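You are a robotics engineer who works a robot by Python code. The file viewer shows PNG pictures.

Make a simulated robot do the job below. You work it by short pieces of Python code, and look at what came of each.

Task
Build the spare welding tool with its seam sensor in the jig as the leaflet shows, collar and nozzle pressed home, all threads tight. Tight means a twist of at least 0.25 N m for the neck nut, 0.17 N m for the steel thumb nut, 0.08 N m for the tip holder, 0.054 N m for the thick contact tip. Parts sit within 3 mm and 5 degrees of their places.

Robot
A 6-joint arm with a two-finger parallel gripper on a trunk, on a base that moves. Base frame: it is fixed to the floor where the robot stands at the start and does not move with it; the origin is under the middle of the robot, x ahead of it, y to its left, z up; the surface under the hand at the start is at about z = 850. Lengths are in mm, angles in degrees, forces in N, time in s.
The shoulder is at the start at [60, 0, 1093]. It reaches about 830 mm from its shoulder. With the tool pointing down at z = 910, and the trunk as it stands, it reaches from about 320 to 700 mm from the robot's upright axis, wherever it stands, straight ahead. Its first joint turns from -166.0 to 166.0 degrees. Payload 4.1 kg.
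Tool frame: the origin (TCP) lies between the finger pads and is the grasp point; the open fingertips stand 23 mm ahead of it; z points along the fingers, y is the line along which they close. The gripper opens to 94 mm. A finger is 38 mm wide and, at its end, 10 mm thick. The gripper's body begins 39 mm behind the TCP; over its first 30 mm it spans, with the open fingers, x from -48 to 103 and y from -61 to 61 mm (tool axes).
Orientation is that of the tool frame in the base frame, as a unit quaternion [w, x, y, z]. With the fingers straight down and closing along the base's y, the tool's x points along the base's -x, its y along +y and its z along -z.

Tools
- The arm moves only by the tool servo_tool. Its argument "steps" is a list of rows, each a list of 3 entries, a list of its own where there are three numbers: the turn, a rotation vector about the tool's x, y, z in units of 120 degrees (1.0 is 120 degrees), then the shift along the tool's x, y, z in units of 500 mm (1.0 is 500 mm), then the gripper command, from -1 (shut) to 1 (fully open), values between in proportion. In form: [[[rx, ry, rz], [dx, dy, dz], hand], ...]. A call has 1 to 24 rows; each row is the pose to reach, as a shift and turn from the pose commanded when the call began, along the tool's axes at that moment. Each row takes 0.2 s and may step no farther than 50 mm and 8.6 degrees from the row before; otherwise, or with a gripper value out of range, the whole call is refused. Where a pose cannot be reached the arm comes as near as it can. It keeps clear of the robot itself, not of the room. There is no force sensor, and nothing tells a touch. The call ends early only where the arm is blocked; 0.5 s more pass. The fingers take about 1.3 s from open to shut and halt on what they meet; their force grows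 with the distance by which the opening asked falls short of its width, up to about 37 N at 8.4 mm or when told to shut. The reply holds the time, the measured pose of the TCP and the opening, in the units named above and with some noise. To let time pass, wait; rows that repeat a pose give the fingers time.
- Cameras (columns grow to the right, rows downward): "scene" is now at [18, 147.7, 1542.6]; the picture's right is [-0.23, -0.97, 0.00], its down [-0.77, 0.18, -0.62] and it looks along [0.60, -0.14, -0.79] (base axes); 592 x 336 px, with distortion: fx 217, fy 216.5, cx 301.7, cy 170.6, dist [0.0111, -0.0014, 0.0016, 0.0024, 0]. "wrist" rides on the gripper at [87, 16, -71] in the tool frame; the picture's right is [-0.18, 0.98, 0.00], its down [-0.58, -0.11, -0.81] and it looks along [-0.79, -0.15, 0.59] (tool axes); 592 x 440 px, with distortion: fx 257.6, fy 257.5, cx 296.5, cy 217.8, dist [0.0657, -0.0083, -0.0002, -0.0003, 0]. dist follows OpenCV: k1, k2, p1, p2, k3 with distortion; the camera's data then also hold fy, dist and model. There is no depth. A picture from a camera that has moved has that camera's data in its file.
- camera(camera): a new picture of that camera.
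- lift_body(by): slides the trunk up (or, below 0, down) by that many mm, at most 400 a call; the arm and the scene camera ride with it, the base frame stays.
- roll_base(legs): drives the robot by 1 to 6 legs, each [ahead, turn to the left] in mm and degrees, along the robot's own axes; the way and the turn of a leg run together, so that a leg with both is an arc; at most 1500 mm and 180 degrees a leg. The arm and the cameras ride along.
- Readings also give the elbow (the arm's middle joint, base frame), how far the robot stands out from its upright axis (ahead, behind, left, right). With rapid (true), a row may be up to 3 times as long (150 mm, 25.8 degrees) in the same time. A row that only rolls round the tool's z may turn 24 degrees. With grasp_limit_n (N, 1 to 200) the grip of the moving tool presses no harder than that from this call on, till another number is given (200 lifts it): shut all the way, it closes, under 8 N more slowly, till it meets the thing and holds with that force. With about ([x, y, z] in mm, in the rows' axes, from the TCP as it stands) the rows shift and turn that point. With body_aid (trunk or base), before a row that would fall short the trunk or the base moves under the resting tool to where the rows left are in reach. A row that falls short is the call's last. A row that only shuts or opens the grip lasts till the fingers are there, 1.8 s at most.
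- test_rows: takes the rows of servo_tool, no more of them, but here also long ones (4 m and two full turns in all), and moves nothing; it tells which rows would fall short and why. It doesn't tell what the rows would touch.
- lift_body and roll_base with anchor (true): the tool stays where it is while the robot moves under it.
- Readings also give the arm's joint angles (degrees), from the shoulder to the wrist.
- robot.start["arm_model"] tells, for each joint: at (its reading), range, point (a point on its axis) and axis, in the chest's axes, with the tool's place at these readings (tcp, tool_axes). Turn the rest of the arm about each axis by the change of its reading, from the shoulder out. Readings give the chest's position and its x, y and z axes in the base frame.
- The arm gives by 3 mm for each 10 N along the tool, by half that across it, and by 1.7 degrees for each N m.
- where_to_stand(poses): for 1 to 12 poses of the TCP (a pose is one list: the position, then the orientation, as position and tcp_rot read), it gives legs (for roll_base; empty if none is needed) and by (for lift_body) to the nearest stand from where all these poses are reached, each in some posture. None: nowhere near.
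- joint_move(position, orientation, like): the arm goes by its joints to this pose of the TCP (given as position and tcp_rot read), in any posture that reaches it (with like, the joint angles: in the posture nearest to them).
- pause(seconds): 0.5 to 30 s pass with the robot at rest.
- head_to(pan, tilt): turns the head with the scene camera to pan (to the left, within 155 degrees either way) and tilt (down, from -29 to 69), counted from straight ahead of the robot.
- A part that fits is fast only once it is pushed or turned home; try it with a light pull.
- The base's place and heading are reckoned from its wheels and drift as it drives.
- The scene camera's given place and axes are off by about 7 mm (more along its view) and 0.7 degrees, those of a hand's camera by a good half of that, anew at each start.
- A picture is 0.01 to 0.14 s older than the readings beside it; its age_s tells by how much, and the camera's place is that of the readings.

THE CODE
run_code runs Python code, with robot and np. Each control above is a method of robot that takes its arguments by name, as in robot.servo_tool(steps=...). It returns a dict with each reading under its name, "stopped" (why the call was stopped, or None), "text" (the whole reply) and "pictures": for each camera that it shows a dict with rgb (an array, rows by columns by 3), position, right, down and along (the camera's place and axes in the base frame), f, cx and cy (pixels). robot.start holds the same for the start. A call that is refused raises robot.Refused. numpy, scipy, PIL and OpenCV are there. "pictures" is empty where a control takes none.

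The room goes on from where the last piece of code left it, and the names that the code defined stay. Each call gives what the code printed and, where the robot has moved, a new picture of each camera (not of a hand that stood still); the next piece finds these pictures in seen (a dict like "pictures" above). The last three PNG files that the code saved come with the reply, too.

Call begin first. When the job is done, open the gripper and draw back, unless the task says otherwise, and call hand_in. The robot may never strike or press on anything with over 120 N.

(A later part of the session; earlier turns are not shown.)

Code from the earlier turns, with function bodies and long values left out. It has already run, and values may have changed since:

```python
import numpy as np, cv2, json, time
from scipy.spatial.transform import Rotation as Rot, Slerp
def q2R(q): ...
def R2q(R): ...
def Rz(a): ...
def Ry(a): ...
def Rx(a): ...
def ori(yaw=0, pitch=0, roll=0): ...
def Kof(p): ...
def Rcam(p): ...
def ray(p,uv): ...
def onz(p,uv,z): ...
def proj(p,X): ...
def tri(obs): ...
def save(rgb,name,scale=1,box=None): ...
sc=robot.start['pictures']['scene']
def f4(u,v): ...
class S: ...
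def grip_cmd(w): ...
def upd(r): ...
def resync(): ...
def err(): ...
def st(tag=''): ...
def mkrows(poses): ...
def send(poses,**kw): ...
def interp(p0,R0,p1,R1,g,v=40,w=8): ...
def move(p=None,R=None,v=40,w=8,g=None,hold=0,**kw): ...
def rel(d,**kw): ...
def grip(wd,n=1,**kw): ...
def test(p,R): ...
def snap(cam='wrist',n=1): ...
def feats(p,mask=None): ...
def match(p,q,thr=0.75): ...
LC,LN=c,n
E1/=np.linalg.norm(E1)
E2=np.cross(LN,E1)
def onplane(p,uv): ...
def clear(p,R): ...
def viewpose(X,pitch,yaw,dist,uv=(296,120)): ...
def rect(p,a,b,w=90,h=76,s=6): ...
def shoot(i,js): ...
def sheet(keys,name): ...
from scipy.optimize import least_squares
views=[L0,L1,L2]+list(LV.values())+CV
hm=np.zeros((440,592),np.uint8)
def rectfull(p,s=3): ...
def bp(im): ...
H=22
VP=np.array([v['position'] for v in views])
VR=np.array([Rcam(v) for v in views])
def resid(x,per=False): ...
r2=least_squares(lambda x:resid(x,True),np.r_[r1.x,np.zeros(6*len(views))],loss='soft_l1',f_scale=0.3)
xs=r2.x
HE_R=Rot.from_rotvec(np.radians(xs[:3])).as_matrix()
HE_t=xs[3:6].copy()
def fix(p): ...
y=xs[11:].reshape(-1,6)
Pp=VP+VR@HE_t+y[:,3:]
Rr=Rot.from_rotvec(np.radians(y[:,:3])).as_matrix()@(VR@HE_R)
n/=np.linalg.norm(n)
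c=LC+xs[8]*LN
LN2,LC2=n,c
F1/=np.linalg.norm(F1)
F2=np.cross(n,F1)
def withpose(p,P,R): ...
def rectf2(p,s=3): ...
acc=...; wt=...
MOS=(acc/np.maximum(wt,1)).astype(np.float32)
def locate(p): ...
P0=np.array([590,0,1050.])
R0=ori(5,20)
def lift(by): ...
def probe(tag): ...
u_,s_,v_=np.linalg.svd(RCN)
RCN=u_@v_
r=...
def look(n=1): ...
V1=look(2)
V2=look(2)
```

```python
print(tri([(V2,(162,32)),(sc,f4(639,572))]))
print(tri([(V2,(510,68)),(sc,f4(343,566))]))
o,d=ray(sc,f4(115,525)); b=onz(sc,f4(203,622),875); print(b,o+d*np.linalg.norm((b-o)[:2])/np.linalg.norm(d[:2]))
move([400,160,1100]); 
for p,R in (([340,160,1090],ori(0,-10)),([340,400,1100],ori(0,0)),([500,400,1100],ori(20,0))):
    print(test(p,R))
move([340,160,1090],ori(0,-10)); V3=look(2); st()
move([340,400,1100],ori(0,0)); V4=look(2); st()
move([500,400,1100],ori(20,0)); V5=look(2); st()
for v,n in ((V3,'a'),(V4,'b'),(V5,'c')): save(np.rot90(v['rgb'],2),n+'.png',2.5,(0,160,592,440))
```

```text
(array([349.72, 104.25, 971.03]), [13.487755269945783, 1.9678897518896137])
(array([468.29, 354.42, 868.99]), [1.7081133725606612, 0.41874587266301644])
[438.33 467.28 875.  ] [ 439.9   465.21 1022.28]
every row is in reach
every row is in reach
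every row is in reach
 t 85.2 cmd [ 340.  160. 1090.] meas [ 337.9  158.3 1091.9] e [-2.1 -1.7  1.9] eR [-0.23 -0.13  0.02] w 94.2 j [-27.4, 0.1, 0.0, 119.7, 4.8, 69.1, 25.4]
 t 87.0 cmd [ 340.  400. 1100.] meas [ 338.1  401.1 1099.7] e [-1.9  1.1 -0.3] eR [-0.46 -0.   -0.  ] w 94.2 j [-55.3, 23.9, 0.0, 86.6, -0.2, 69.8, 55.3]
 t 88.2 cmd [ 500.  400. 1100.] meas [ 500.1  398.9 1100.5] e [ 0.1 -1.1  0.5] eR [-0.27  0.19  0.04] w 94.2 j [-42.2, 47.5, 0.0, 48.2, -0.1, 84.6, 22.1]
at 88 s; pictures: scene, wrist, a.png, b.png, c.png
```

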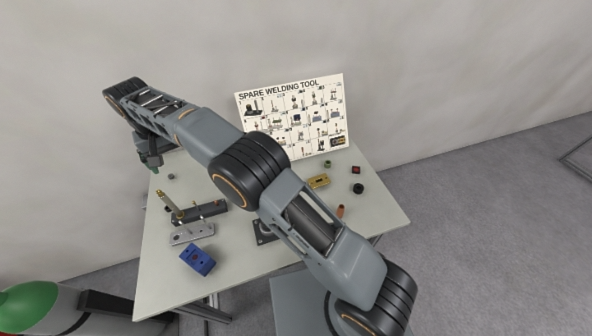

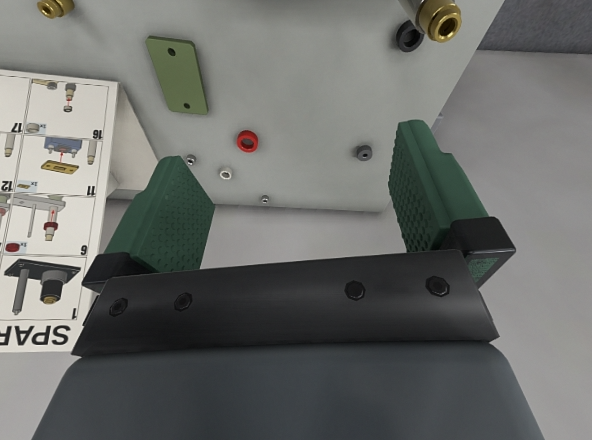

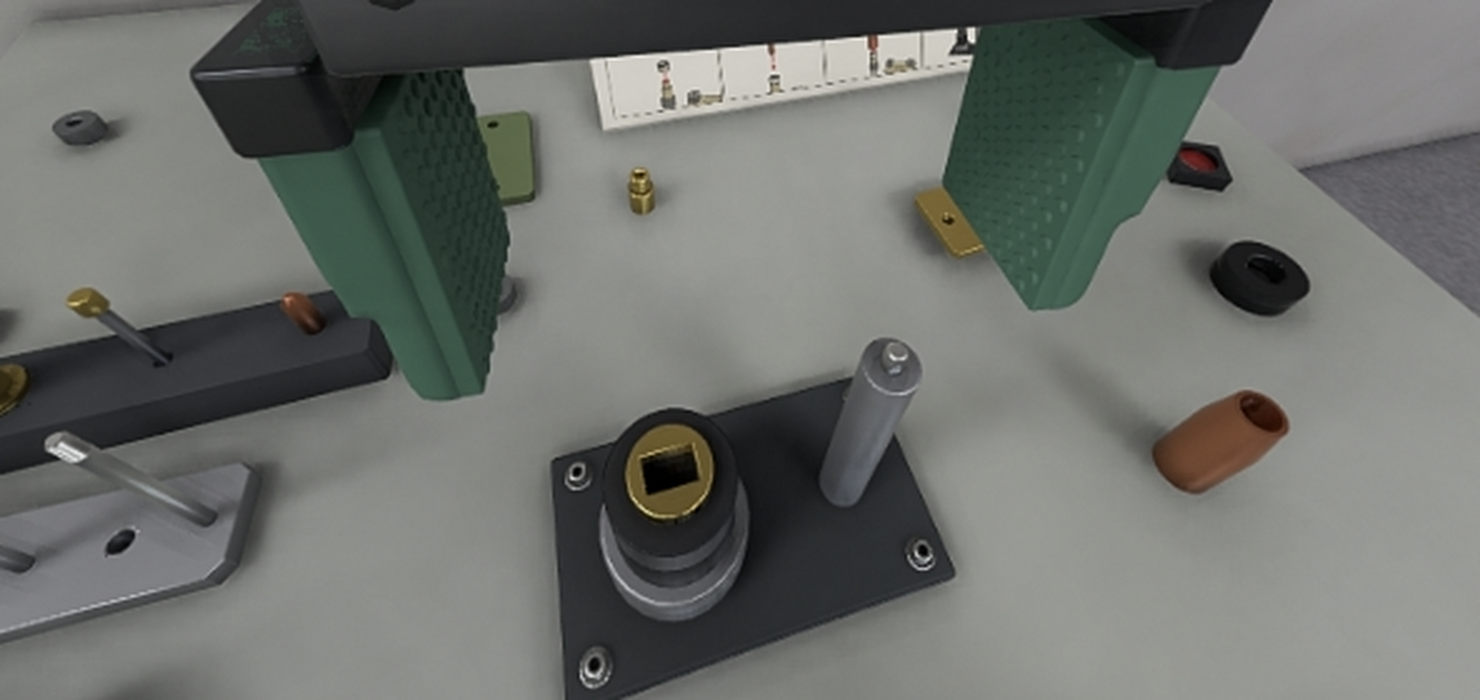

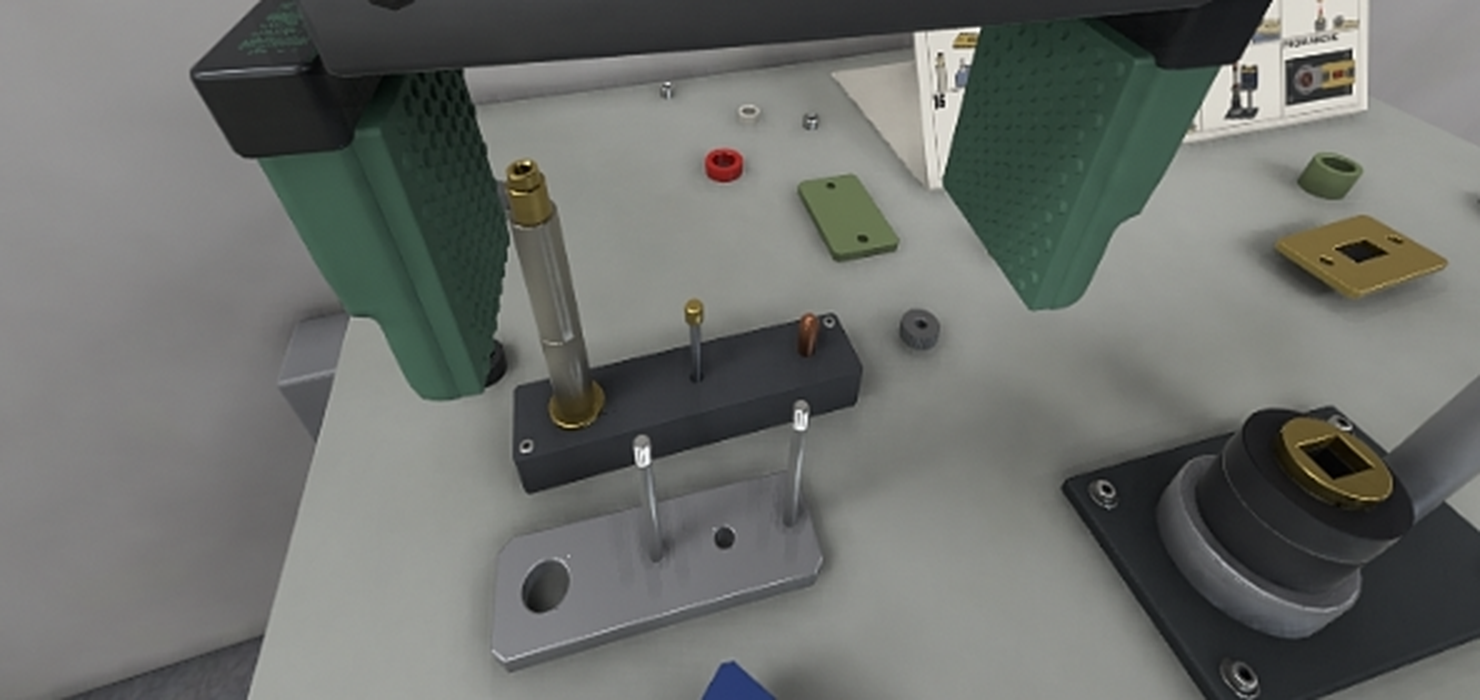

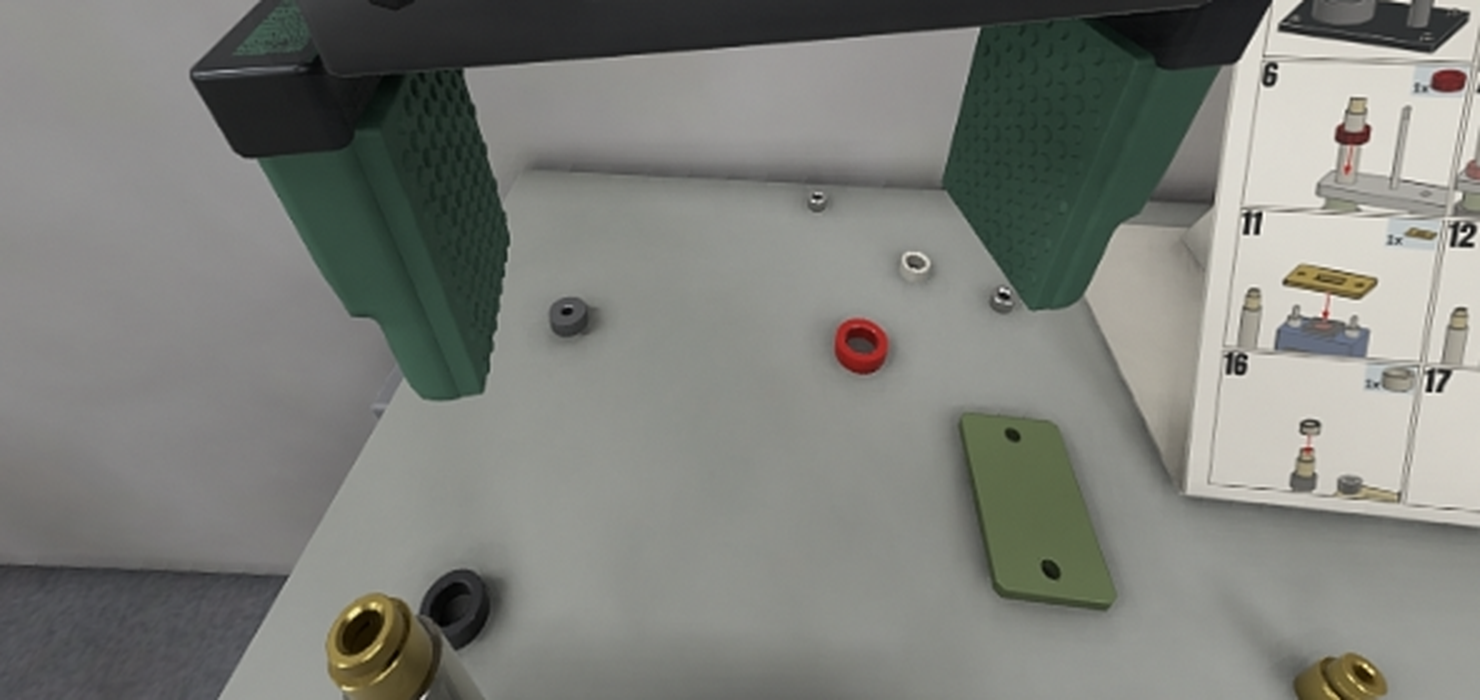

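```python
lib2=r'''
def vview(p,X,half,size=500,gain=1.0,gamma=1.0,up=(0,0,1)):
    o=np.array(p['position'],float); a=np.asarray(X,float)-o; D=np.linalg.norm(a); a/=D
    r=np.cross(a,up); r/=np.linalg.norm(r); d=np.cross(a,r); f=size/2*D/half; c=(size-1)/2
    U,V=np.meshgrid(np.arange(size),np.arange(size))
    W=o+a*100+((U-c)/f*100)[...,None]*r+((V-c)/f*100)[...,None]*d
    uv=proj(p,W).astype(np.float32)
    im=cv2.remap(np.asarray(p['rgb'],np.float32),uv[...,0],uv[...,1],cv2.INTER_CUBIC)
    im=255*np.clip(im*gain/255,0,1)**gamma
    return dict(rgb=im,position=o,right=r,down=d,along=a,f=f,fy=f,cx=c,cy=c,dist=np.zeros(5))
def circ(c,r,n=72,R=None):
    t=np.linspace(0,2*np.pi,n+1); P=np.stack([r*np.cos(t),r*np.sin(t),0*t],1)
    return np.asarray(c,float)+(P if R is None else P@R.T)
def draw(v,curves,col=(0,255,255),dots=False):
    im=np.ascontiguousarray(np.clip(v['rgb'],0,255).astype(np.uint8))
    for C in curves:
        uv=proj(v,np.asarray(C,float).reshape(-1,3))
        if dots or len(uv)==1:
            for u in uv: cv2.circle(im,tuple(int(x) for x in np.round(u*16)),16,col,-1,cv2.LINE_AA,4)
        else: cv2.polylines(im,[np.round(uv*16).astype(np.int32)],False,col,1,cv2.LINE_AA,4)
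    q=dict(v); q['rgb']=im; return q
def tile(vs,name,cols=3):
    ims=[np.clip(v['rgb'],0,255) for v in vs]
    cols=min(cols,len(ims))
    while len(ims)%cols: ims.append(ims[0]*0)
    save(np.vstack([np.hstack(ims[i:i+cols]) for i in range(0,len(ims),cols)]),name)
def full(v,name='a.png'): save(np.rot90(v['rgb'],2),name,2.5,(0,160,592,440))
def fu(u,v): return (591-((u+0.5)/2.5-0.5),439-160-((v+0.5)/2.5-0.5))
'''
open('lib2.py','w').write(lib2); exec(lib2)
def T(name,*obs):
    X,e=tri([(p,fu(*uv)) for p,uv in obs]); print(name,X,np.round(e,1)); return X
T('neck top',(V4,(521,167)),(V5,(362,627)))
T('pin top',(V2,(1073,607)),(V3,(897,353)))
T('socket',(V3,(670,469)),(V4,(1337,458)))
T('stud2 top',(V3,(55,440)),(V4,(801,404)))
T('liner top',(V3,(80,297)),(V4,(694,305)))
T('tip top',(V3,(291,298)),(V4,(810,316)),(V2,(176,490)))
T('holder top',(V3,(640,174)),(V2,(651,298)),(V5,(1358,668)))
T('nut2',(V2,(458,460)),(V4,(921,325)))
T('nut1',(V3,(74,122)),(V5,(567,311)))
T('red',(V4,(723,158)),(V5,(861,340)))
T('white',(V4,(749,110)),(V5,(915,262)))
T('sp1',(V4,(667,86)),(V5,(817,197)))
T('sp2',(V4,(811,117)),(V5,(1004,293)),(V2,(514,148)))
T('gp h1',(V4,(831,185)),(V5,(1012,435)),(V3,(492,124)))
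T('gp h2',(V4,(862,239)),(V5,(1050,569)))
T('gold h1',(V1,(388,454)),(V2,(1039,349)),(V3,(948,218)))
T('gold h2',(V1,(579,394)),(V2,(1138,317)))
T('sleeve',(V1,(650,234)),(V4,(1338,163)))
T('necknut',(V1,(949,556)),(V3,(1266,266)))
T('filter',(V1,(912,311)),(V2,(1334,268)))
T('leaf corner',(V2,(610,245)),(V3,(603,129)),(V5,(1183,493)))
T('jigcorner',(V3,(552,459)),(V4,(1063,483)))
T('rack screw',(V2,(285,473)),(V4,(829,322)))
```

```text
neck top [ 444.47  460.69 1029.39] [0.4 0.7]
pin top [354.65 101.98 978.33] [0.7 0.4]
socket [343.83 179.42 938.42] [1.  1.2]
stud2 top [384.93 368.08 951.27] [0.5 0.4]
liner top [452.07 400.57 935.24] [0.6 0.5]
tip top [457.98 340.97 908.24] [0.6 0.4 1.1]
holder top [536.34 181.81 878.82] [0.9 0.7 1.3]
nut2 [474.42 266.79 866.86] [1.2 0.8]
nut1 [643.19 527.33 866.42] [1.1 1. ]
red [649.86 355.6  868.41] [0.2 0.4]
white [720.4  321.55 864.85] [0.4 0.6]
sp1 [773.14 388.7  865.06] [0.4 0.5]
sp2 [707.66 268.4  860.91] [0.5 0.6 0.3]
gp h1 [614.3  278.26 859.69] [0.5 1.2 0.8]
gp h2 [554.69 273.76 858.64] [0.3 0.6]
gold h1 [482.28  -0.85 868.91] [0.8 0.8 0.7]
gold h2 [492.71 -59.72 867.68] [0.5 0.3]
sleeve [561.83 -89.65 874.28] [0.1 0.1]
necknut [ 422.17 -163.49  871.43] [2.4 1.1]
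filter [ 512.72 -193.37  859.77] [0.4 0.3]
leaf corner [603.89 204.14 855.01] [0.2 0.8 1.1]
jigcorner [384.   233.04 856.58] [1.3 1.4]
rack screw [472.86 324.16 882.61] [1.1 0.7]
at 88 s; pictures: none, as the robot has not moved
```

```python
move([450,250,1120],ori(0,0))
# camera in tool frame
TC=[];TR=[]
G={}
for wd in (94,40,0):
    grip(wd); p=look(); G[wd]=p; print(S.w)
    TC.append(S.mR.T@(p['raw_position']-S.mp)); TR.append(S.mR.T@p['raw_R'])
print(np.array(TC)); print(np.mean(TR,0)*100, RCN*100)
TCN=np.array([86.45,16.2,-71.15])
def toolcam(p):
    return withpose(p,TCN+RCN@HE_t,RCN@HE_R)
vs=[]
for wd,w in ((94,94),(40,40),(0,0)):
    v=vview(toolcam(G[wd]),[0,0,0],70 if wd==94 else 40,800,gain=1.3,up=(0,0,-1))
    cs=[]
    for sgn in (-1,1):
        y=sgn*w/2
        cs.append([[19,y,-30],[19,y,23],[-19,y,23],[-19,y,-30]]); cs.append([[19,y,23],[19,y+sgn*10,23],[19,y+sgn*10,0]])
    vs.append(draw(v,cs))
tile(vs[1:],'a.png'); tile(vs[:1],'b.png')
grip(94)
```

```text
94.2
39.6
0.0
[[ 86.73  17.21 -69.91]
 [ 86.59  17.31 -70.08]
 [ 86.59  17.31 -70.08]]
[[-18.24 -58.15 -79.29]
 [ 98.32 -10.78 -14.71]
 [  0.01 -80.64  59.14]] [[-18.4  -58.19 -79.22]
 [ 98.29 -10.82 -14.89]
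 [  0.09 -80.6   59.19]]
at 94 s; pictures: scene, wrist, a.png, b.png
```

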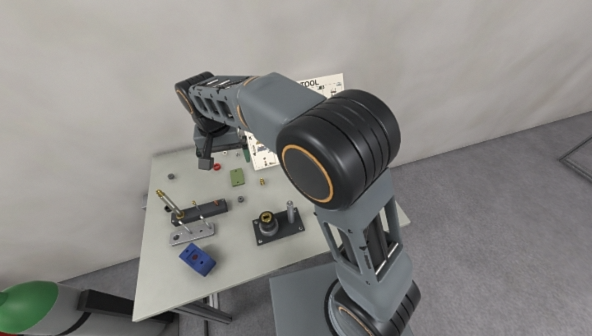

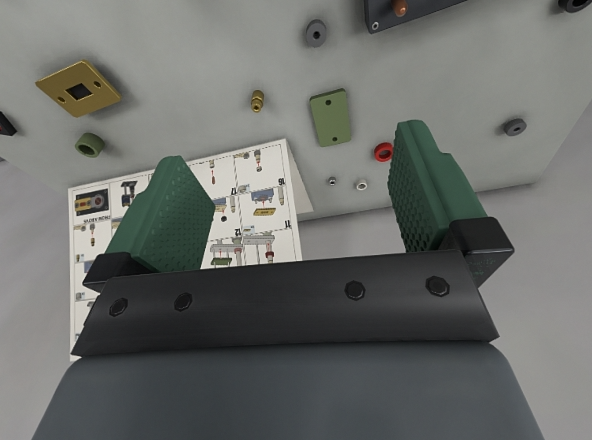

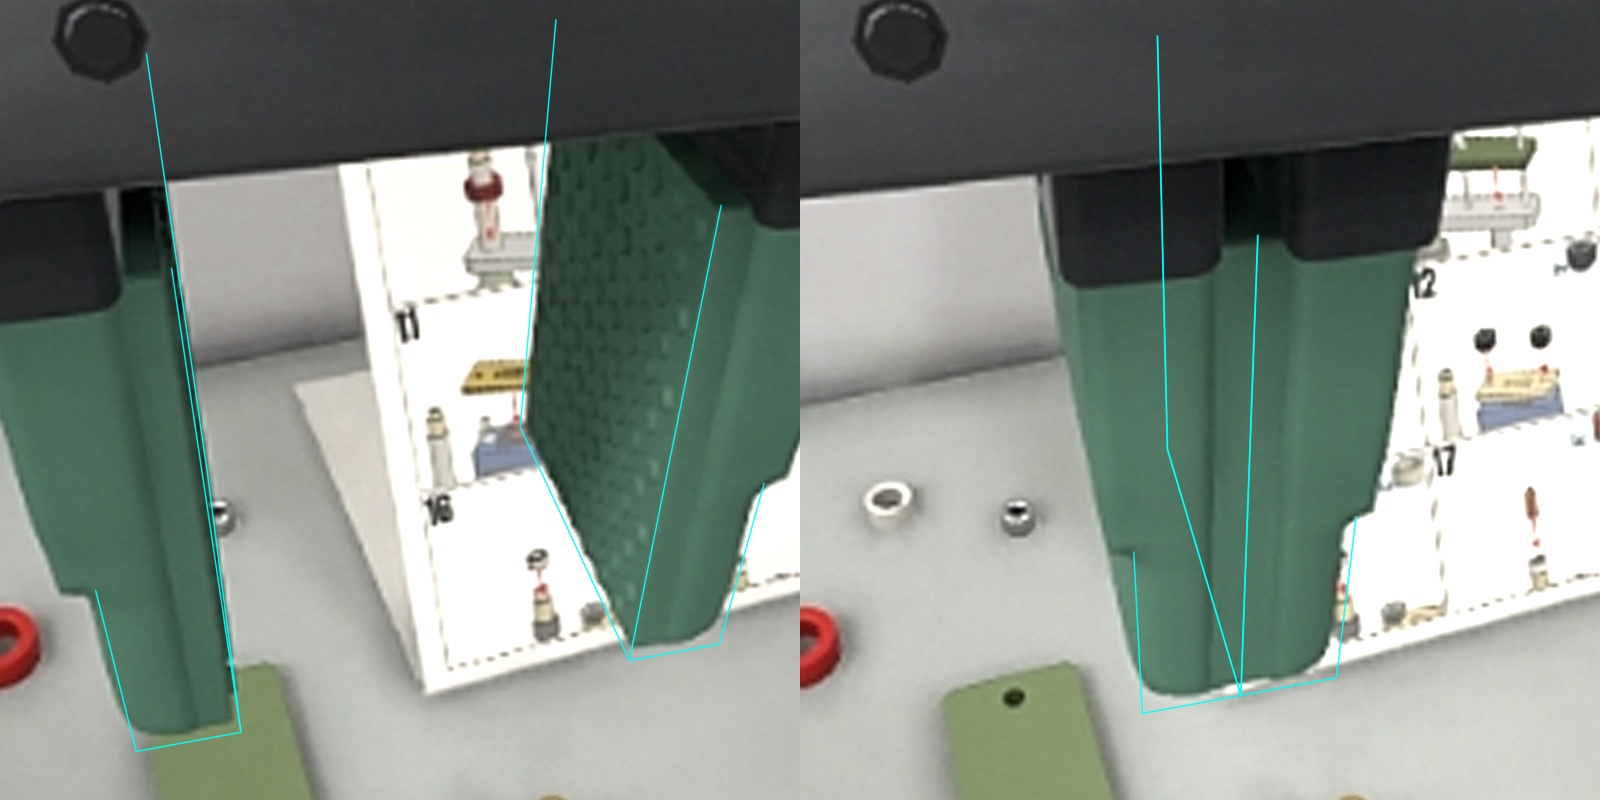

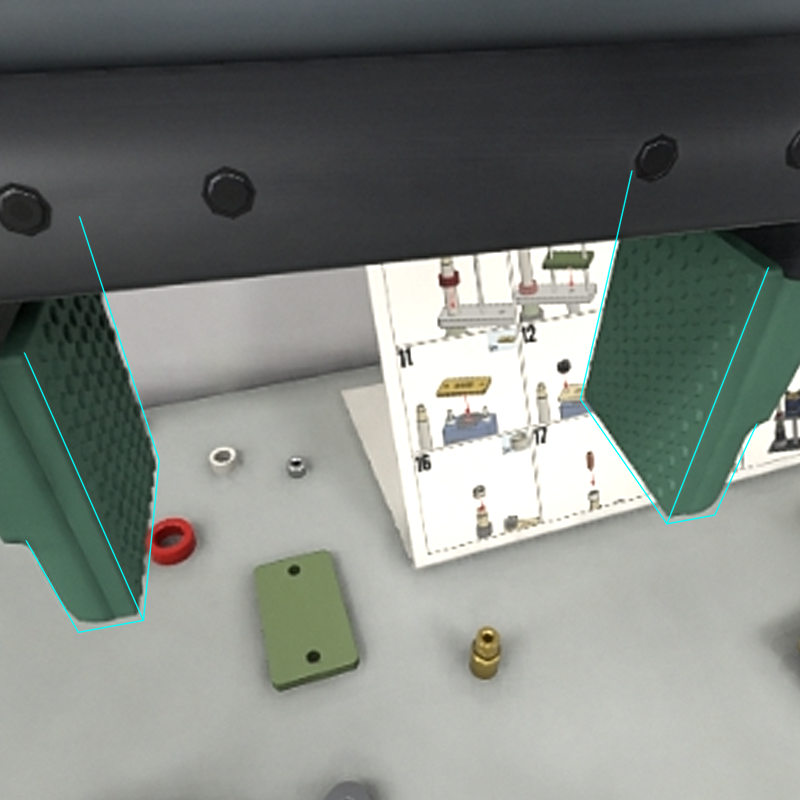

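```python
TCN=np.array([86.8,16.3,-70.8])
def probe(tag):
    p=fix(snap()); z,n,s=locate(p); e,er=err()
    Rg=p['raw_R']@RCN.T; pg=p['raw_position']-Rg@TCN
    tr=np.degrees(Rot.from_matrix(Rg@S.R.T).as_rotvec())+z[3:]
    print('%-8s'%tag,'cmd',S.p-P0,'true-cmd',pg+z[:3]-S.p,'rot',tr,'| cam-cmd',pg-S.p,'meas-cmd',e)
move(P0,R0); probe('arrive')
for k in range(6):
    rel([0,0.25,0]); probe('tiny')
for k in range(4):
    rel([0,-0.5,0]); probe('half')
for k in range(4):
    rel([0,0,-1]); probe('z')
for k in range(3):
    rel([-1,0,0]); probe('x')
for d in ([0,40,0],[0,-40,0],[0,0,40],[0,0,40]):
    move(P0+d); move(P0); probe('back')
for k in range(2):
    lift(-5); probe('lift')
for k in range(3):
    move(R=S.R@Rz(3)); probe('roll')
```

```text
arrive   cmd [0. 0. 0.] true-cmd [-0.75 -1.74  0.96] rot [0.31 0.13 0.26] | cam-cmd [-0.84 -1.71  0.95] meas-cmd [-1.1 -2.7  1.5]
tiny     cmd [0.   0.25 0.  ] true-cmd [-0.89 -1.99  0.72] rot [0.25 0.12 0.21] | cam-cmd [-0.94 -1.98  0.78] meas-cmd [-1.2  -2.95  1.3 ]
tiny     cmd [0.  0.5 0. ] true-cmd [-1.03 -1.79  0.84] rot [0.22 0.11 0.2 ] | cam-cmd [-1.04 -1.86  0.89] meas-cmd [-1.3 -2.9  1.4]
tiny     cmd [0.   0.75 0.  ] true-cmd [-0.84 -1.03  0.88] rot [0.23 0.12 0.2 ] | cam-cmd [-0.77 -0.52  0.27] meas-cmd [-0.7  -2.75 -0.2 ]
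tiny     cmd [0. 1. 0.] true-cmd [-1.87 -0.8   1.96] rot [0.22 0.1  0.19] | cam-cmd [-1.58 -2.18  1.04] meas-cmd [-2.3 -1.2  2. ]
tiny     cmd [0.   1.25 0.  ] true-cmd [-1.73 -1.04  1.79] rot [0.22 0.13 0.19] | cam-cmd [-1.49 -2.42  0.9 ] meas-cmd [-2.2  -1.45  1.9 ]
tiny     cmd [0.  1.5 0. ] true-cmd [-1.75 -1.31  1.78] rot [0.22 0.13 0.19] | cam-cmd [-1.5  -2.78  0.89] meas-cmd [-2.2 -1.7  1.8]
half     cmd [0. 1. 0.] true-cmd [-1.74 -0.83  1.78] rot [0.23 0.13 0.19] | cam-cmd [-1.5  -2.28  0.89] meas-cmd [-2.2 -1.2  1.8]
half     cmd [0.  0.5 0. ] true-cmd [-1.76 -0.33  1.77] rot [0.22 0.13 0.19] | cam-cmd [-1.5  -1.78  0.89] meas-cmd [-2.2 -0.7  1.8]
half     cmd [0. 0. 0.] true-cmd [-0.93 -1.03  1.65] rot [0.24 0.14 0.18] | cam-cmd [-0.86 -2.36  1.14] meas-cmd [-2.3 -1.8  0.7]
half     cmd [ 0.  -0.5  0. ] true-cmd [-0.99 -0.48  1.68] rot [0.23 0.13 0.19] | cam-cmd [-0.85 -1.76  1.15] meas-cmd [-2.4 -1.3  0.8]
z        cmd [ 0.  -0.5 -1. ] true-cmd [-1.03 -0.47  1.61] rot [0.23 0.12 0.18] | cam-cmd [-1.14  0.07  1.4 ] meas-cmd [-0.8 -0.1  0.5]
z        cmd [ 0.  -0.5 -2. ] true-cmd [-1.07 -0.38  1.45] rot [0.22 0.13 0.18] | cam-cmd [-1.72 -0.61  1.12] meas-cmd [-0.9  0.7  1.8]
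z        cmd [ 0.  -0.5 -3. ] true-cmd [-1.04 -0.35  2.35] rot [0.23 0.12 0.19] | cam-cmd [-1.82 -0.61  2.13] meas-cmd [-0.9  0.8  2.8]
z        cmd [ 0.  -0.5 -4. ] true-cmd [-1.07 -0.31  2.34] rot [0.22 0.12 0.18] | cam-cmd [-1.64  0.55  2.57] meas-cmd [-2.1 -0.1  2. ]
x        cmd [-1.  -0.5 -4. ] true-cmd [-1.24 -0.93  2.23] rot [0.23 0.1  0.19] | cam-cmd [-0.54  0.17  2.56] meas-cmd [-1.2 -1.9  1.3]
x        cmd [-2.  -0.5 -4. ] true-cmd [-1.27 -0.77  1.21] rot [0.23 0.11 0.18] | cam-cmd [-1.9  -1.72  0.18] meas-cmd [-1.1 -1.5  1.3]
x        cmd [-3.  -0.5 -4. ] true-cmd [-1.32 -0.42  1.23] rot [0.23 0.11 0.19] | cam-cmd [-1.57 -0.42 -0.04] meas-cmd [-0.5 -2.2 -0.1]
back     cmd [0. 0. 0.] true-cmd [-1.2  -1.56  2.4 ] rot [0.32 0.11 0.22] | cam-cmd [-1.37 -1.24  2.74] meas-cmd [-0.9 -1.7  1.6]
back     cmd [0. 0. 0.] true-cmd [-1.22 -0.16  2.46] rot [0.1  0.1  0.17] | cam-cmd [-1.5  -0.99  1.62] meas-cmd [-0.9 -1.3  2.6]
back     cmd [0. 0. 0.] true-cmd [-0.92 -0.27  1.56] rot [0.21 0.09 0.19] | cam-cmd [-1.41 -1.01  2.15] meas-cmd [-1.3 -1.5  0.6]
back     cmd [0. 0. 0.] true-cmd [-1.25  0.05  1.61] rot [0.22 0.09 0.18] | cam-cmd [-1.62 -0.5   2.11] meas-cmd [-1.2  0.2  1.8]
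lift     cmd [ 0.  0. -5.] true-cmd [-1.24 -0.24  1.71] rot [0.23 0.15 0.18] | cam-cmd [-1.33  1.41  1.17] meas-cmd [-1.   0.1  1.2]
lift     cmd [  0.   0. -10.] true-cmd [-1.23 -0.19  1.63] rot [0.22 0.13 0.19] | cam-cmd [-0.83 -0.21  0.79] meas-cmd [-1.4  0.1  1.5]
roll     cmd [  0.   0. -10.] true-cmd [-1.27  0.24  1.34] rot [-0.1  -0.13  0.23] | cam-cmd [-1.29  0.15  0.78] meas-cmd [-1.5  0.5  1.2]
roll     cmd [  0.   0. -10.] true-cmd [-1.21 -0.05  1.53] rot [ 0.14  0.07 -0.13] | cam-cmd [-1.86 -0.03  1.48] meas-cmd [-1.4  0.3  1.7]
roll     cmd [  0.   0. -10.] true-cmd [-1.22  0.05  1.45] rot [ 0.   -0.29  0.22] | cam-cmd [-0.68  0.16  1.67] meas-cmd [-1.5  0.4  1.3]
at 111 s; pictures: scene, wrist
```

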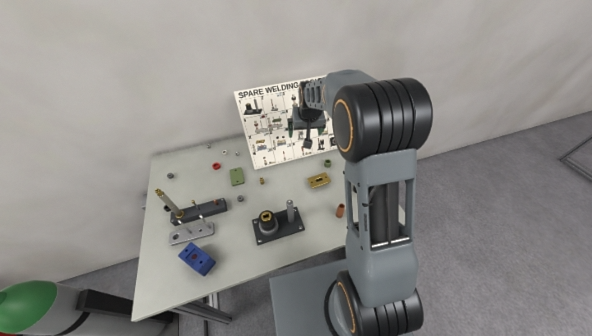

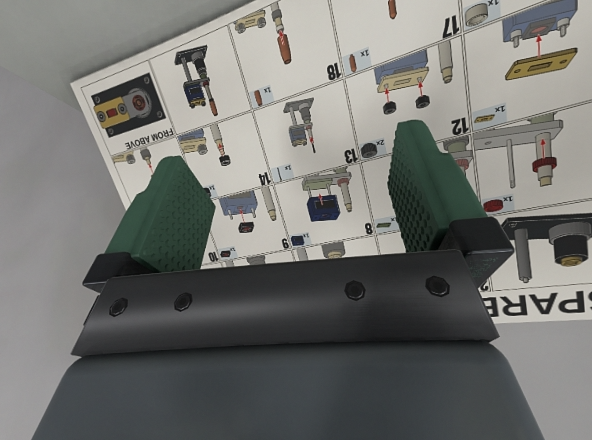

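```python
def fitcmd(log):
    eR=np.array([Rot.from_matrix(l[2]@l[4].T).as_rotvec() for l in log]); 
    Pm=np.array([l[1] for l in log]); Pc=np.array([l[3] for l in log]); c=Pc.mean(0)
    w=eR.mean(0); t=(Pm-Pc-np.cross(w,Pc-c)).mean(0)
    print('rot',np.degrees(w),'sd',np.degrees(eR.std(0)),'t',t,'sd',(Pm-Pc-np.cross(w,Pc-c)-t).std(0),len(log))
    return w,t,c
fitcmd(S.log[:40]); fitcmd(S.log[40:95]); w,t,c=fitcmd(S.log[95:])
move([450,-100,1150],ori(0,0)); st()
r=robot.head_to(pan=20,tilt=69); upd(r); s1=snap('scene')
r=robot.head_to(pan=80,tilt=60); upd(r); s2=snap('scene')
r=robot.head_to(pan=150,tilt=55); upd(r); s3=snap('scene')
r=robot.head_to(pan=0,tilt=52); upd(r); s4=snap('scene')
save(s1,'a.png',2.5); save(np.vstack([s2['rgb'],s3['rgb']]),'b.png',1.5)
print(s1['position'],s2['position'],s4['position'])
```

```text
rot [-0.01 -0.06 -0.01] sd [0.14 0.13 0.1 ] t [ 0.13 -0.17 -0.06] sd [0.66 0.69 0.82] 40
rot [-0.13  0.11 -0.07] sd [0.13 0.11 0.11] t [-0.97 -0.28  0.85] sd [1.22 0.81 0.72] 55
rot [0.12 0.1  0.17] sd [0.15 0.16 0.18] t [-1.4  -1.15  1.37] sd [0.54 1.05 0.73] 36
 t 112.2 cmd [ 450. -100. 1150.] meas [ 448.6 -100.3 1151.3] e [-1.4 -0.3  1.3] eR [ 0.    0.   -0.23] w 93.3 j [14.5, 5.8, 0.0, 101.2, -0.1, 72.9, -14.2]
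[  -4.7  186.5 1514.7] [ -47.8  236.2 1524.7] [  20.1  166.5 1535.2]
at 120 s; pictures: scene, wrist, a.png, b.png
```

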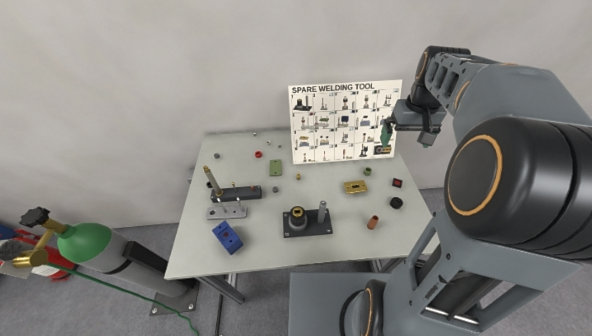

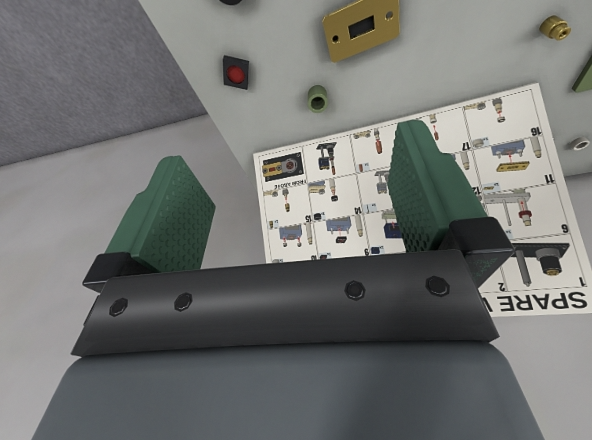

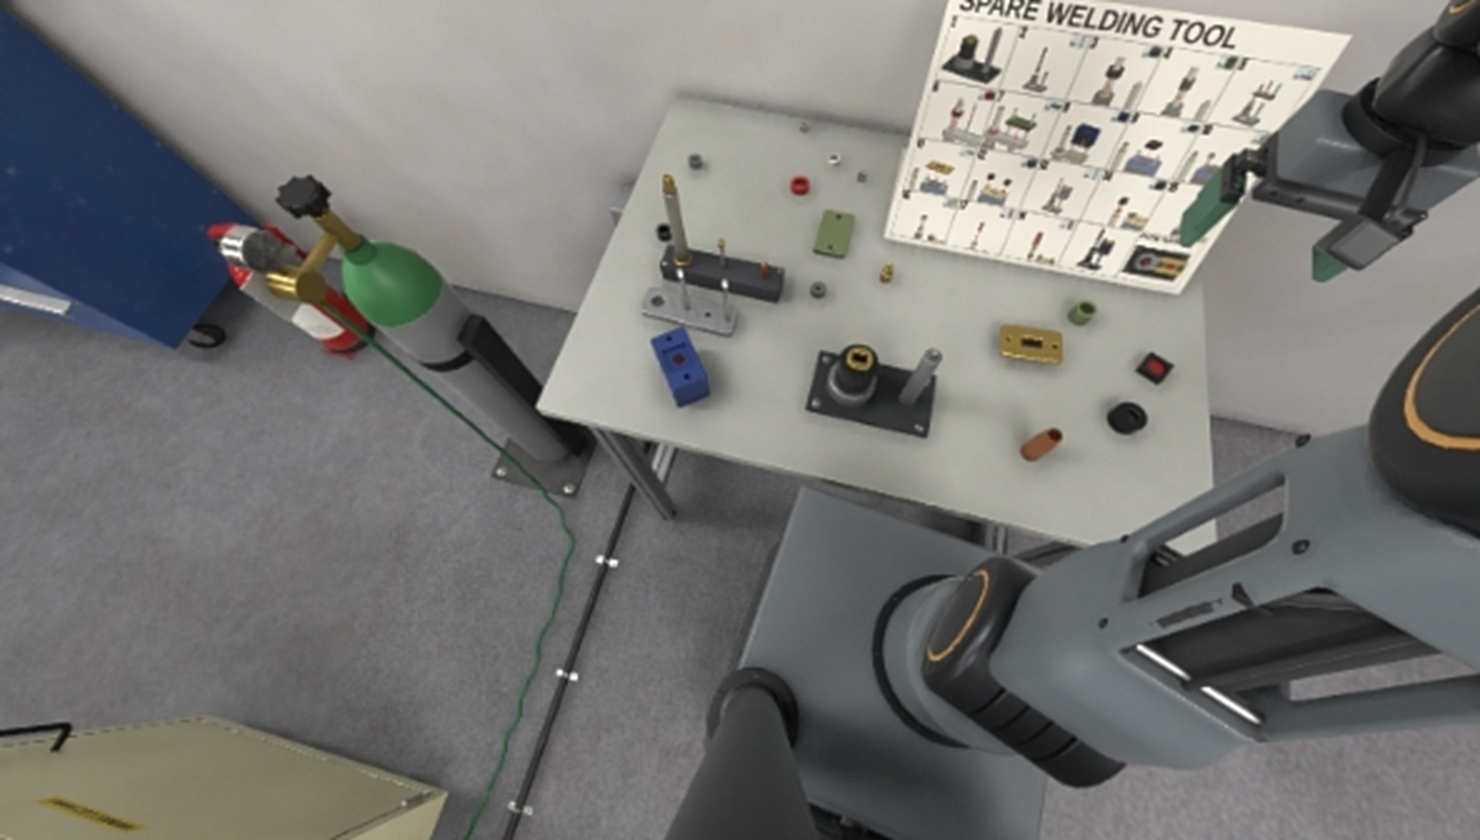

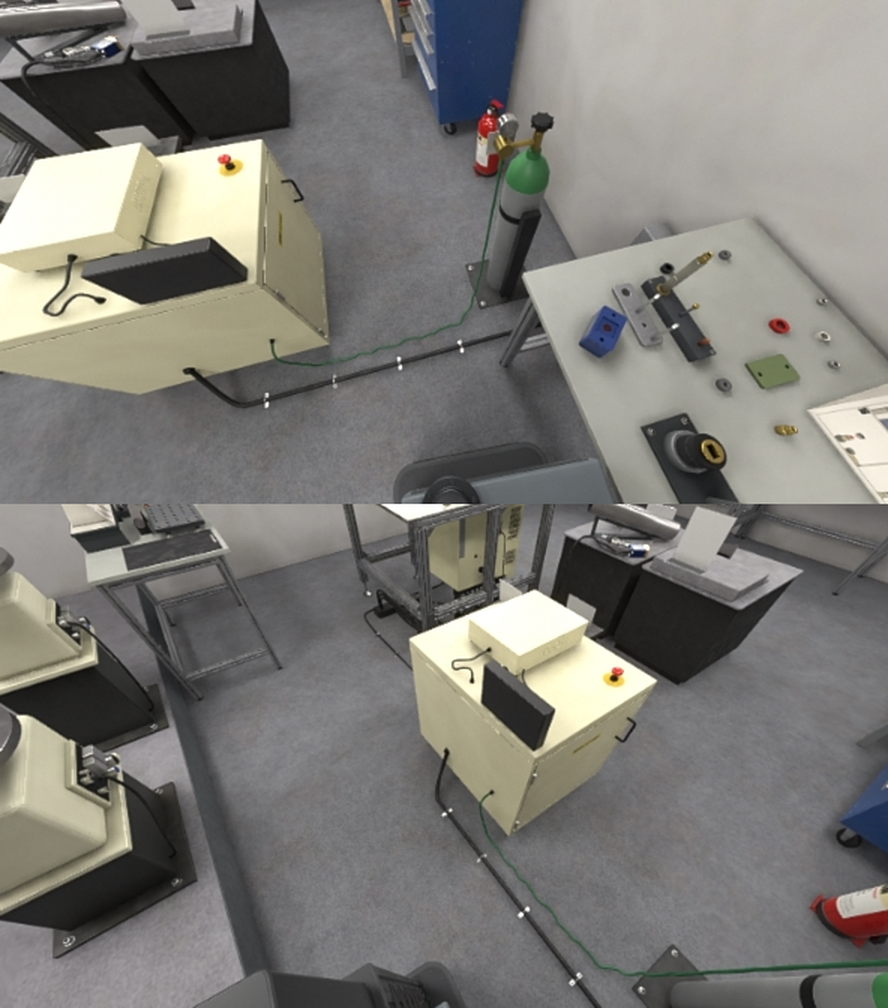

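```python
f=lambda u,v:((u+.5)/2.5-.5,(v+.5)/2.5-.5)
print('table FL',onz(s1,f(537,405),853),'FR',onz(s1,f(1215,560),853),'BL',onz(s1,f(675,97),853),'mid',onz(s1,f(900,490),853))
print('leg foot',onz(s1,f(672,515),0),'cable',onz(s1,f(607,560),0),onz(s1,f(518,807),0))
for z in (700,750,783,820): print('shelf',z,onz(s1,f(802,487),z),onz(s4,(290,273),z),onz(s2,(600/1.5,459/1.5),z))
print('base',onz(s2,(535/1.5,445/1.5),300),onz(s2,(400/1.5,470/1.5),300))
print('cab',onz(s2,(328/1.5,345/1.5),0),onz(s2,(138/1.5,393/1.5),0))
print('right',onz(s3,(260/1.5,(965-504)/1.5),0),onz(s3,(150/1.5,(620-504)/1.5),0))
def pose7(p,R): return [float(x) for x in p]+R2q(R)
far=[([773,389,880],ori(20,0)),([643,527,880],ori(20,0)),([720,322,880],ori(20,0))]
print(robot.where_to_stand(poses=[pose7(p,R) for p,R in far])['text'])
print(S.r['text'])
```

```text
table FL [167.73 557.62 853.  ] FR [ 263.55 -293.29  853.  ] BL [761.19 610.52 853.  ] mid [219.05  75.08 853.  ]
leg foot [218.06 516.01  -0.  ] cable [ 43.23 634.44   0.  ] [-539.9   585.07    0.  ]
shelf 700 [223.82 192.18 700.  ] [209.87 208.62 700.  ] [257.16 158.54 700.  ]
shelf 750 [209.79 191.83 750.  ] [198.51 206.1  750.  ] [238.67 163.25 750.  ]
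shelf 783 [200.54 191.6  783.  ] [191.01 204.44 783.  ] [226.47 166.36 783.  ]
shelf 820 [190.16 191.34 820.  ] [182.61 202.57 820.  ] [212.78 169.84 820.  ]
base [214.18 191.56 300.  ] [-222.68  198.38  300.  ]
cab [-551.8   731.99    0.  ] [-1358.24   666.39     0.  ]
right [-577.63 -419.03    0.  ] [-3514.61  -705.68     0.  ]
legs: [[0.0, 45.0], [318.2, 0.0], [0.0, -30.0]]
by: -200.0
t: 119.8
position: [448.7, -100.2, 1151.2]
tcp_rot: [0.0, 0.002, 1.0, -0.001]
width: 93.3
joint angles: [14.4, 5.9, 0.0, 101.1, -0.2, 72.9, -14.1]
elbow: [125.3, -17.1, 1391.8]
trunk travel left (down, up): [-513.0, 77.0]
robot x, y, heading: [-1.7, -0.2, -0.3]
stands out: [496.0, 255.0, 276.0, 268.0]
chest position: [-0.2, 0.7, 1085.2]
chest axes: [[1.0, 0.0, 0.0], [0.0, 1.0, 0.0], [0.0, 0.0, 1.0]]
head pan, tilt: [0.0, 52.0]
at 120 s; pictures: scene, wrist
```

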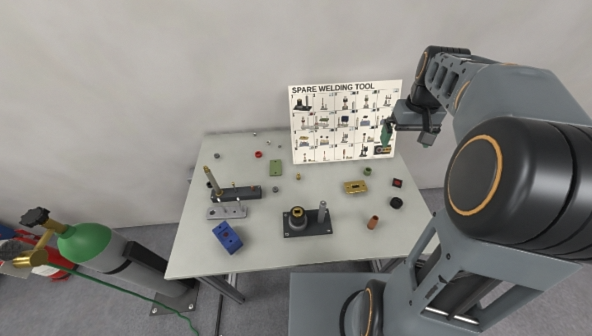

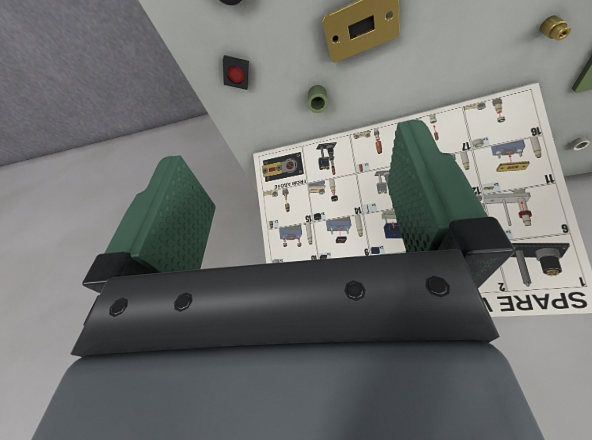

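```python
lib3=r'''
AM=robot.start['arm_model']; JI=[0,1,3,4,5,6]
JA=np.array(AM['axis'])[JI]; JP=np.array(AM['point'])[JI]; J0=np.array(AM['at'])[JI]; JR=np.array(AM['range'])[JI]
def chest():
    return np.array(S.r['chest position'],float),np.array(S.r['chest axes'],float).T
def fk(q,ch=None):
    cp,cR=ch if ch is not None else chest()
    R=cR.copy(); t=cp.copy(); pts=[]
    for a,p,dq in zip(JA,JP,np.radians(np.asarray(q)-J0)):
        pts.append(R@p+t)
        M=Rot.from_rotvec(a/np.linalg.norm(a)*dq).as_matrix(); t=t+R@(p-M@p); R=R@M
    return R@np.array(AM['tcp'])+t,R@np.array(AM['tool_axes']).T,np.array(pts)
def qnow(): return np.array(S.j)[JI]
def ik(p,R,q0=None,ch=None):
    q0=qnow() if q0 is None else q0
    def f(q):
        a,B,_=fk(q,ch); return np.r_[a-p,200*Rot.from_matrix(B@R.T).as_rotvec()]
    r=least_squares(f,np.clip(q0,JR[:,0]+.1,JR[:,1]-.1),bounds=(JR[:,0],JR[:,1])); return r.x,float(np.linalg.norm(r.fun))
def segd(P,a,b):
    t=np.clip(((P-a)@(b-a))/((b-a)@(b-a)),0,1); return np.linalg.norm(P-a-t[:,None]*(b-a),axis=1)
def boxd(P,lo,hi):
    return np.linalg.norm(np.maximum(np.maximum(np.array(lo)-P,P-np.array(hi)),0),axis=1)
def rod(x,y,z0,z1,r): return np.array([[x,y,z,r] for z in np.linspace(z0,z1,max(2,int((z1-z0)/4)))])
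def armclear(q,OB,ch=None):
    p,R,pts=fk(q,ch); out={}
    for k,O in OB.items():
        P=O[:,:3]; r=O[:,3]; L=(P-p)@R
        out[k]=dict(up=segd(P,pts[1],pts[2])-r-70,fore=np.minimum(segd(P,pts[2],pts[3])-65,segd(P,pts[3],pts[4])-55)-r,wr=segd(P,pts[4],p-R[:,2]*100)-r-50,
                    body=boxd(L,(-48,-65,-100),(48,65,-39))-r,cam=boxd(L,(48,-10,-110),(110,42,-48))-r)
        out[k]=min((round(float(v.min())),n) for n,v in out[k].items())
    return out
def track(g=0.25):
    e,er=err(); S.p=S.p+g*e; S.R=Rot.from_rotvec(np.radians(er)*g).as_matrix()@S.R
def go(p=None,R=None,**kw):
    r=move(p,R,**kw); e,er=err()
    if np.abs(e).max()<4: track()
    else: print('LARGE ERR',e)
    return r
'''
open('lib3.py','w').write(lib3); exec(lib3)
a,B,pts=fk(qnow()); print(a,S.mp,pts)
OB={'neck':rod(444,461,882,1029,10),'post':rod(355,102,860,978,11),'sock':rod(344,179,860,938,28),'liner':rod(452,400,880,935,4),'stud':rod(385,368,860,951,3),'stud1':rod(378,428,860,951,3)}
for cz in (1085,1130):
  ch=(np.array([-15,195,cz]),Rz(6))
  for nm,(x,y),pit in (('sp1',(773,389),38),('sp1',(773,389),42),('white',(720,322),15),('sp2',(708,268),12),('nut1',(643,527),15),('red',(650,356),0),('ins',(490,520),0)):
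    yaw=np.degrees(np.arctan2(y-201,x-45)); R=ori(yaw,pit); p=np.array([x,y,858.])-R@np.array([12 if pit else 0,0,19])
    q,e=ik(p,R,np.array([0,50,50,0,60,0.]),ch); print(cz,nm,pit,q,round(e,1),min(armclear(q,OB,ch).values()))
```

```text
[ 448.2   -99.7  1151.27] [ 448.7 -100.2 1151.2] [[  59.8     0.7   924.4 ]
 [  59.8     0.7  1085.3 ]
 [ 125.84  -16.33 1392.02]
 [ 235.93  -44.53 1395.22]
 [ 448.05  -99.05 1328.27]
 [ 448.11  -99.31 1258.27]]
1085 sp1 38 [-8.46 79.46 31.52  0.03 31.02 -0.05] 0.0 (94, 'up')
1085 sp1 42 [-8.46 75.71 40.35  0.05 21.95 -0.06] 0.0 (99, 'fore')
1085 white 15 [-4.14 78.99 27.13  0.01 58.88 -0.02] 0.0 (87, 'up')
1085 sp2 12 [ 0.25 73.78 36.93  0.01 57.28 -0.02] 0.0 (103, 'up')
1085 nut1 15 [-22.57  76.09  32.77   0.01  56.15  -0.03] 0.0 (18, 'fore')
1085 red 0 [-8.35 68.91 46.1  -0.   64.98 -0.02] 0.0 (83, 'cam')
1085 ins 0 [-29.6   52.35  78.54   0.    49.11  -0.04] 0.0 (1, 'cam')
1130 sp1 38 [-8.46 87.82 23.01  0.03 31.17 -0.05] 0.0 (95, 'fore')
1130 sp1 42 [-8.46 82.59 34.8   0.05 20.61 -0.07] 0.0 (101, 'fore')
1130 white 15 [-4.14 86.86 19.58  0.01 58.56 -0.02] 0.0 (91, 'up')
1130 sp2 12 [ 0.25 79.63 33.41  0.01 54.97 -0.02] 0.0 (119, 'up')
1130 nut1 15 [-22.57  82.43  28.21   0.01  54.36  -0.03] 0.0 (22, 'fore')
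1130 red 0 [-8.35 74.28 43.66  0.   62.06 -0.02] 0.0 (83, 'cam')
1130 ins 0 [-29.6   57.76  77.11  -0.    45.13  -0.04] 0.0 (1, 'cam')
at 120 s; pictures: none, as the robot has not moved
```

```python
go([400,0,1150],ori(0,0))
r=robot.roll_base(legs=[[-230,0],[0,60],[215,0],[0,-53.3],[50,0]]); upd(r); resync(); print(r['text'])
upd(robot.head_to(pan=-10,tilt=65)); s1=snap('scene'); save(s1,'a.png',2.5)
```

```text
t: 129.8
position: [323.0, 235.5, 1151.6]
tcp_rot: [-0.001, -0.053, 0.999, -0.002]
width: 93.3
joint angles: [0.2, -5.2, 0.0, 113.6, -0.2, 71.6, 0.1]
elbow: [-2.3, 203.2, 1400.9]
trunk travel left (down, up): [-516.0, 74.0]
robot x, y, heading: [-76.2, 188.5, 6.2]
stands out: [447.0, 260.0, 276.0, 268.0]
chest position: [-73.4, 192.9, 1085.6]
chest axes: [[0.9942, 0.1076, 0.0003], [-0.1076, 0.9942, -0.0001], [-0.0003, 0.0, 1.0]]
head pan, tilt: [0.0, 52.0]
at 131 s; pictures: scene, wrist, a.png
```

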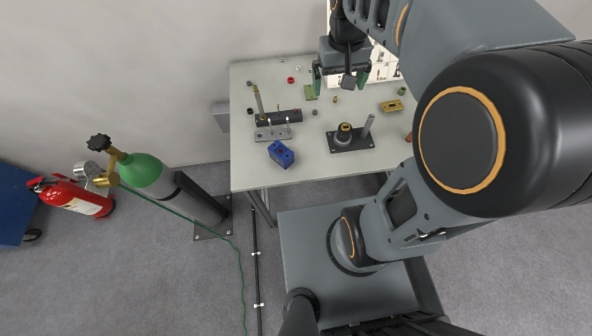

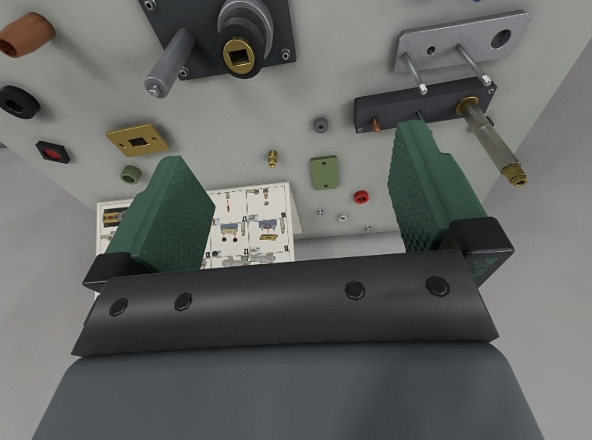

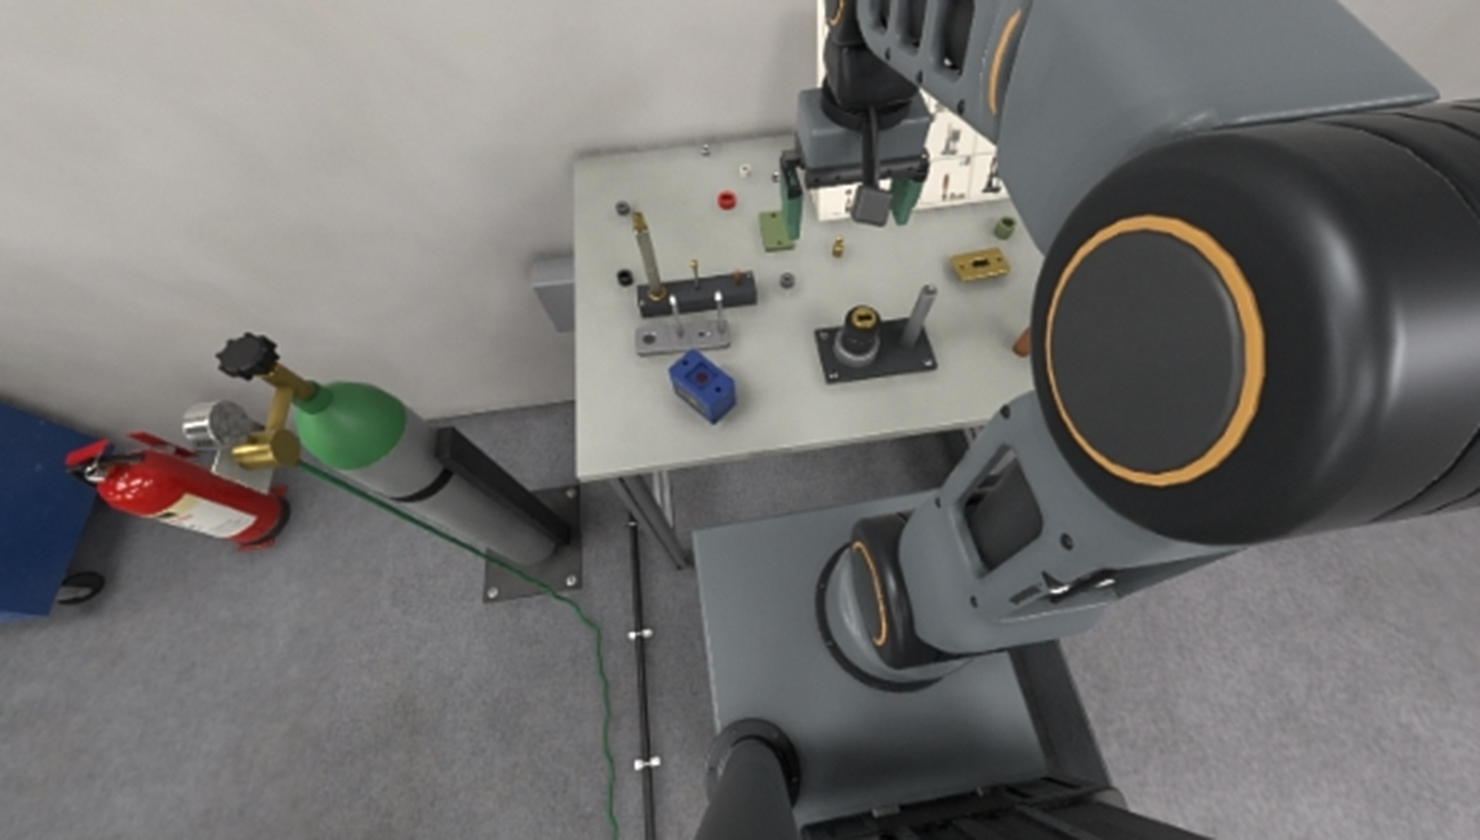

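```python
for z in (740,775,810): print(z,onz(s1,f(693,531),z),onz(s1,f(935,491),z))
print('edge',onz(s1,f(578,476),853),onz(s1,f(700,460),853),onz(s1,f(930,428),853),'leg',onz(s1,f(684,567),0))
v=look()
for nm,X,uv in (('sock',[343.8,179.4,938.4],(238.5,56.5)),('pin',[354.6,102,978.3],(155,92)),('nut2',[474.4,266.8,866.9],(321,125.5)),('red',[649.9,355.6,868.4],(362,198))):
    print(nm,onz(v,uv,X[2])-X)
```

```text
740 [115.43 425.   740.  ] [152.56  62.31 740.  ]
775 [106.35 421.55 775.  ] [141.82  75.15 775.  ]
810 [ 97.28 418.09 810.  ] [131.08  88.   810.  ]
edge [168.76 561.78 853.  ] [180.4  402.88 853.  ] [206.37  91.97 853.  ] leg [208.41 524.62   0.  ]
sock [ 2.75 -2.03  0.  ]
pin [ 1.85 -1.04  0.  ]
nut2 [ 1.86 -4.09 -0.  ]
red [ 1.2  -7.67  0.  ]
at 131 s; pictures: none, as the robot has not moved
```

```python
r=robot.roll_base(legs=[[55,0]]); upd(r); resync(); print(r['stopped'],r['robot x, y, heading'],r['chest position'])
go([480,300,1100],ori(10,0)); go([600,330,1010],ori(12,10)); st(); A1=look(2)
print(min(armclear(qnow(),OB).values()))
go([640,340,960],ori(12,20)); st(); A2=look(2)
full(A1,'a.png'); full(A2,'b.png')
```

```text
None [-16.2, 198.1, 6.1] [-17.4, 198.8, 1087.4]
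 t 134.9 cmd [ 600.02  329.8  1010.02] meas [ 600.1  329.2 1010.1] e [ 0.08 -0.6   0.08] eR [ 0.16  0.08 -0.08] w 93.3 j [-6.2, 39.2, 0.0, 77.8, 0.1, 53.2, 0.4]
(111, 'cam')
 t 135.7 cmd [639.92 339.98 959.88] meas [639.7 339.9 959.5] e [-0.22 -0.08 -0.38] eR [-0.02  0.07 -0.  ] w 93.3 j [-6.5, 45.9, 0.0, 76.6, -0.3, 37.6, 0.9]
at 136 s; pictures: scene, wrist, a.png, b.png
```

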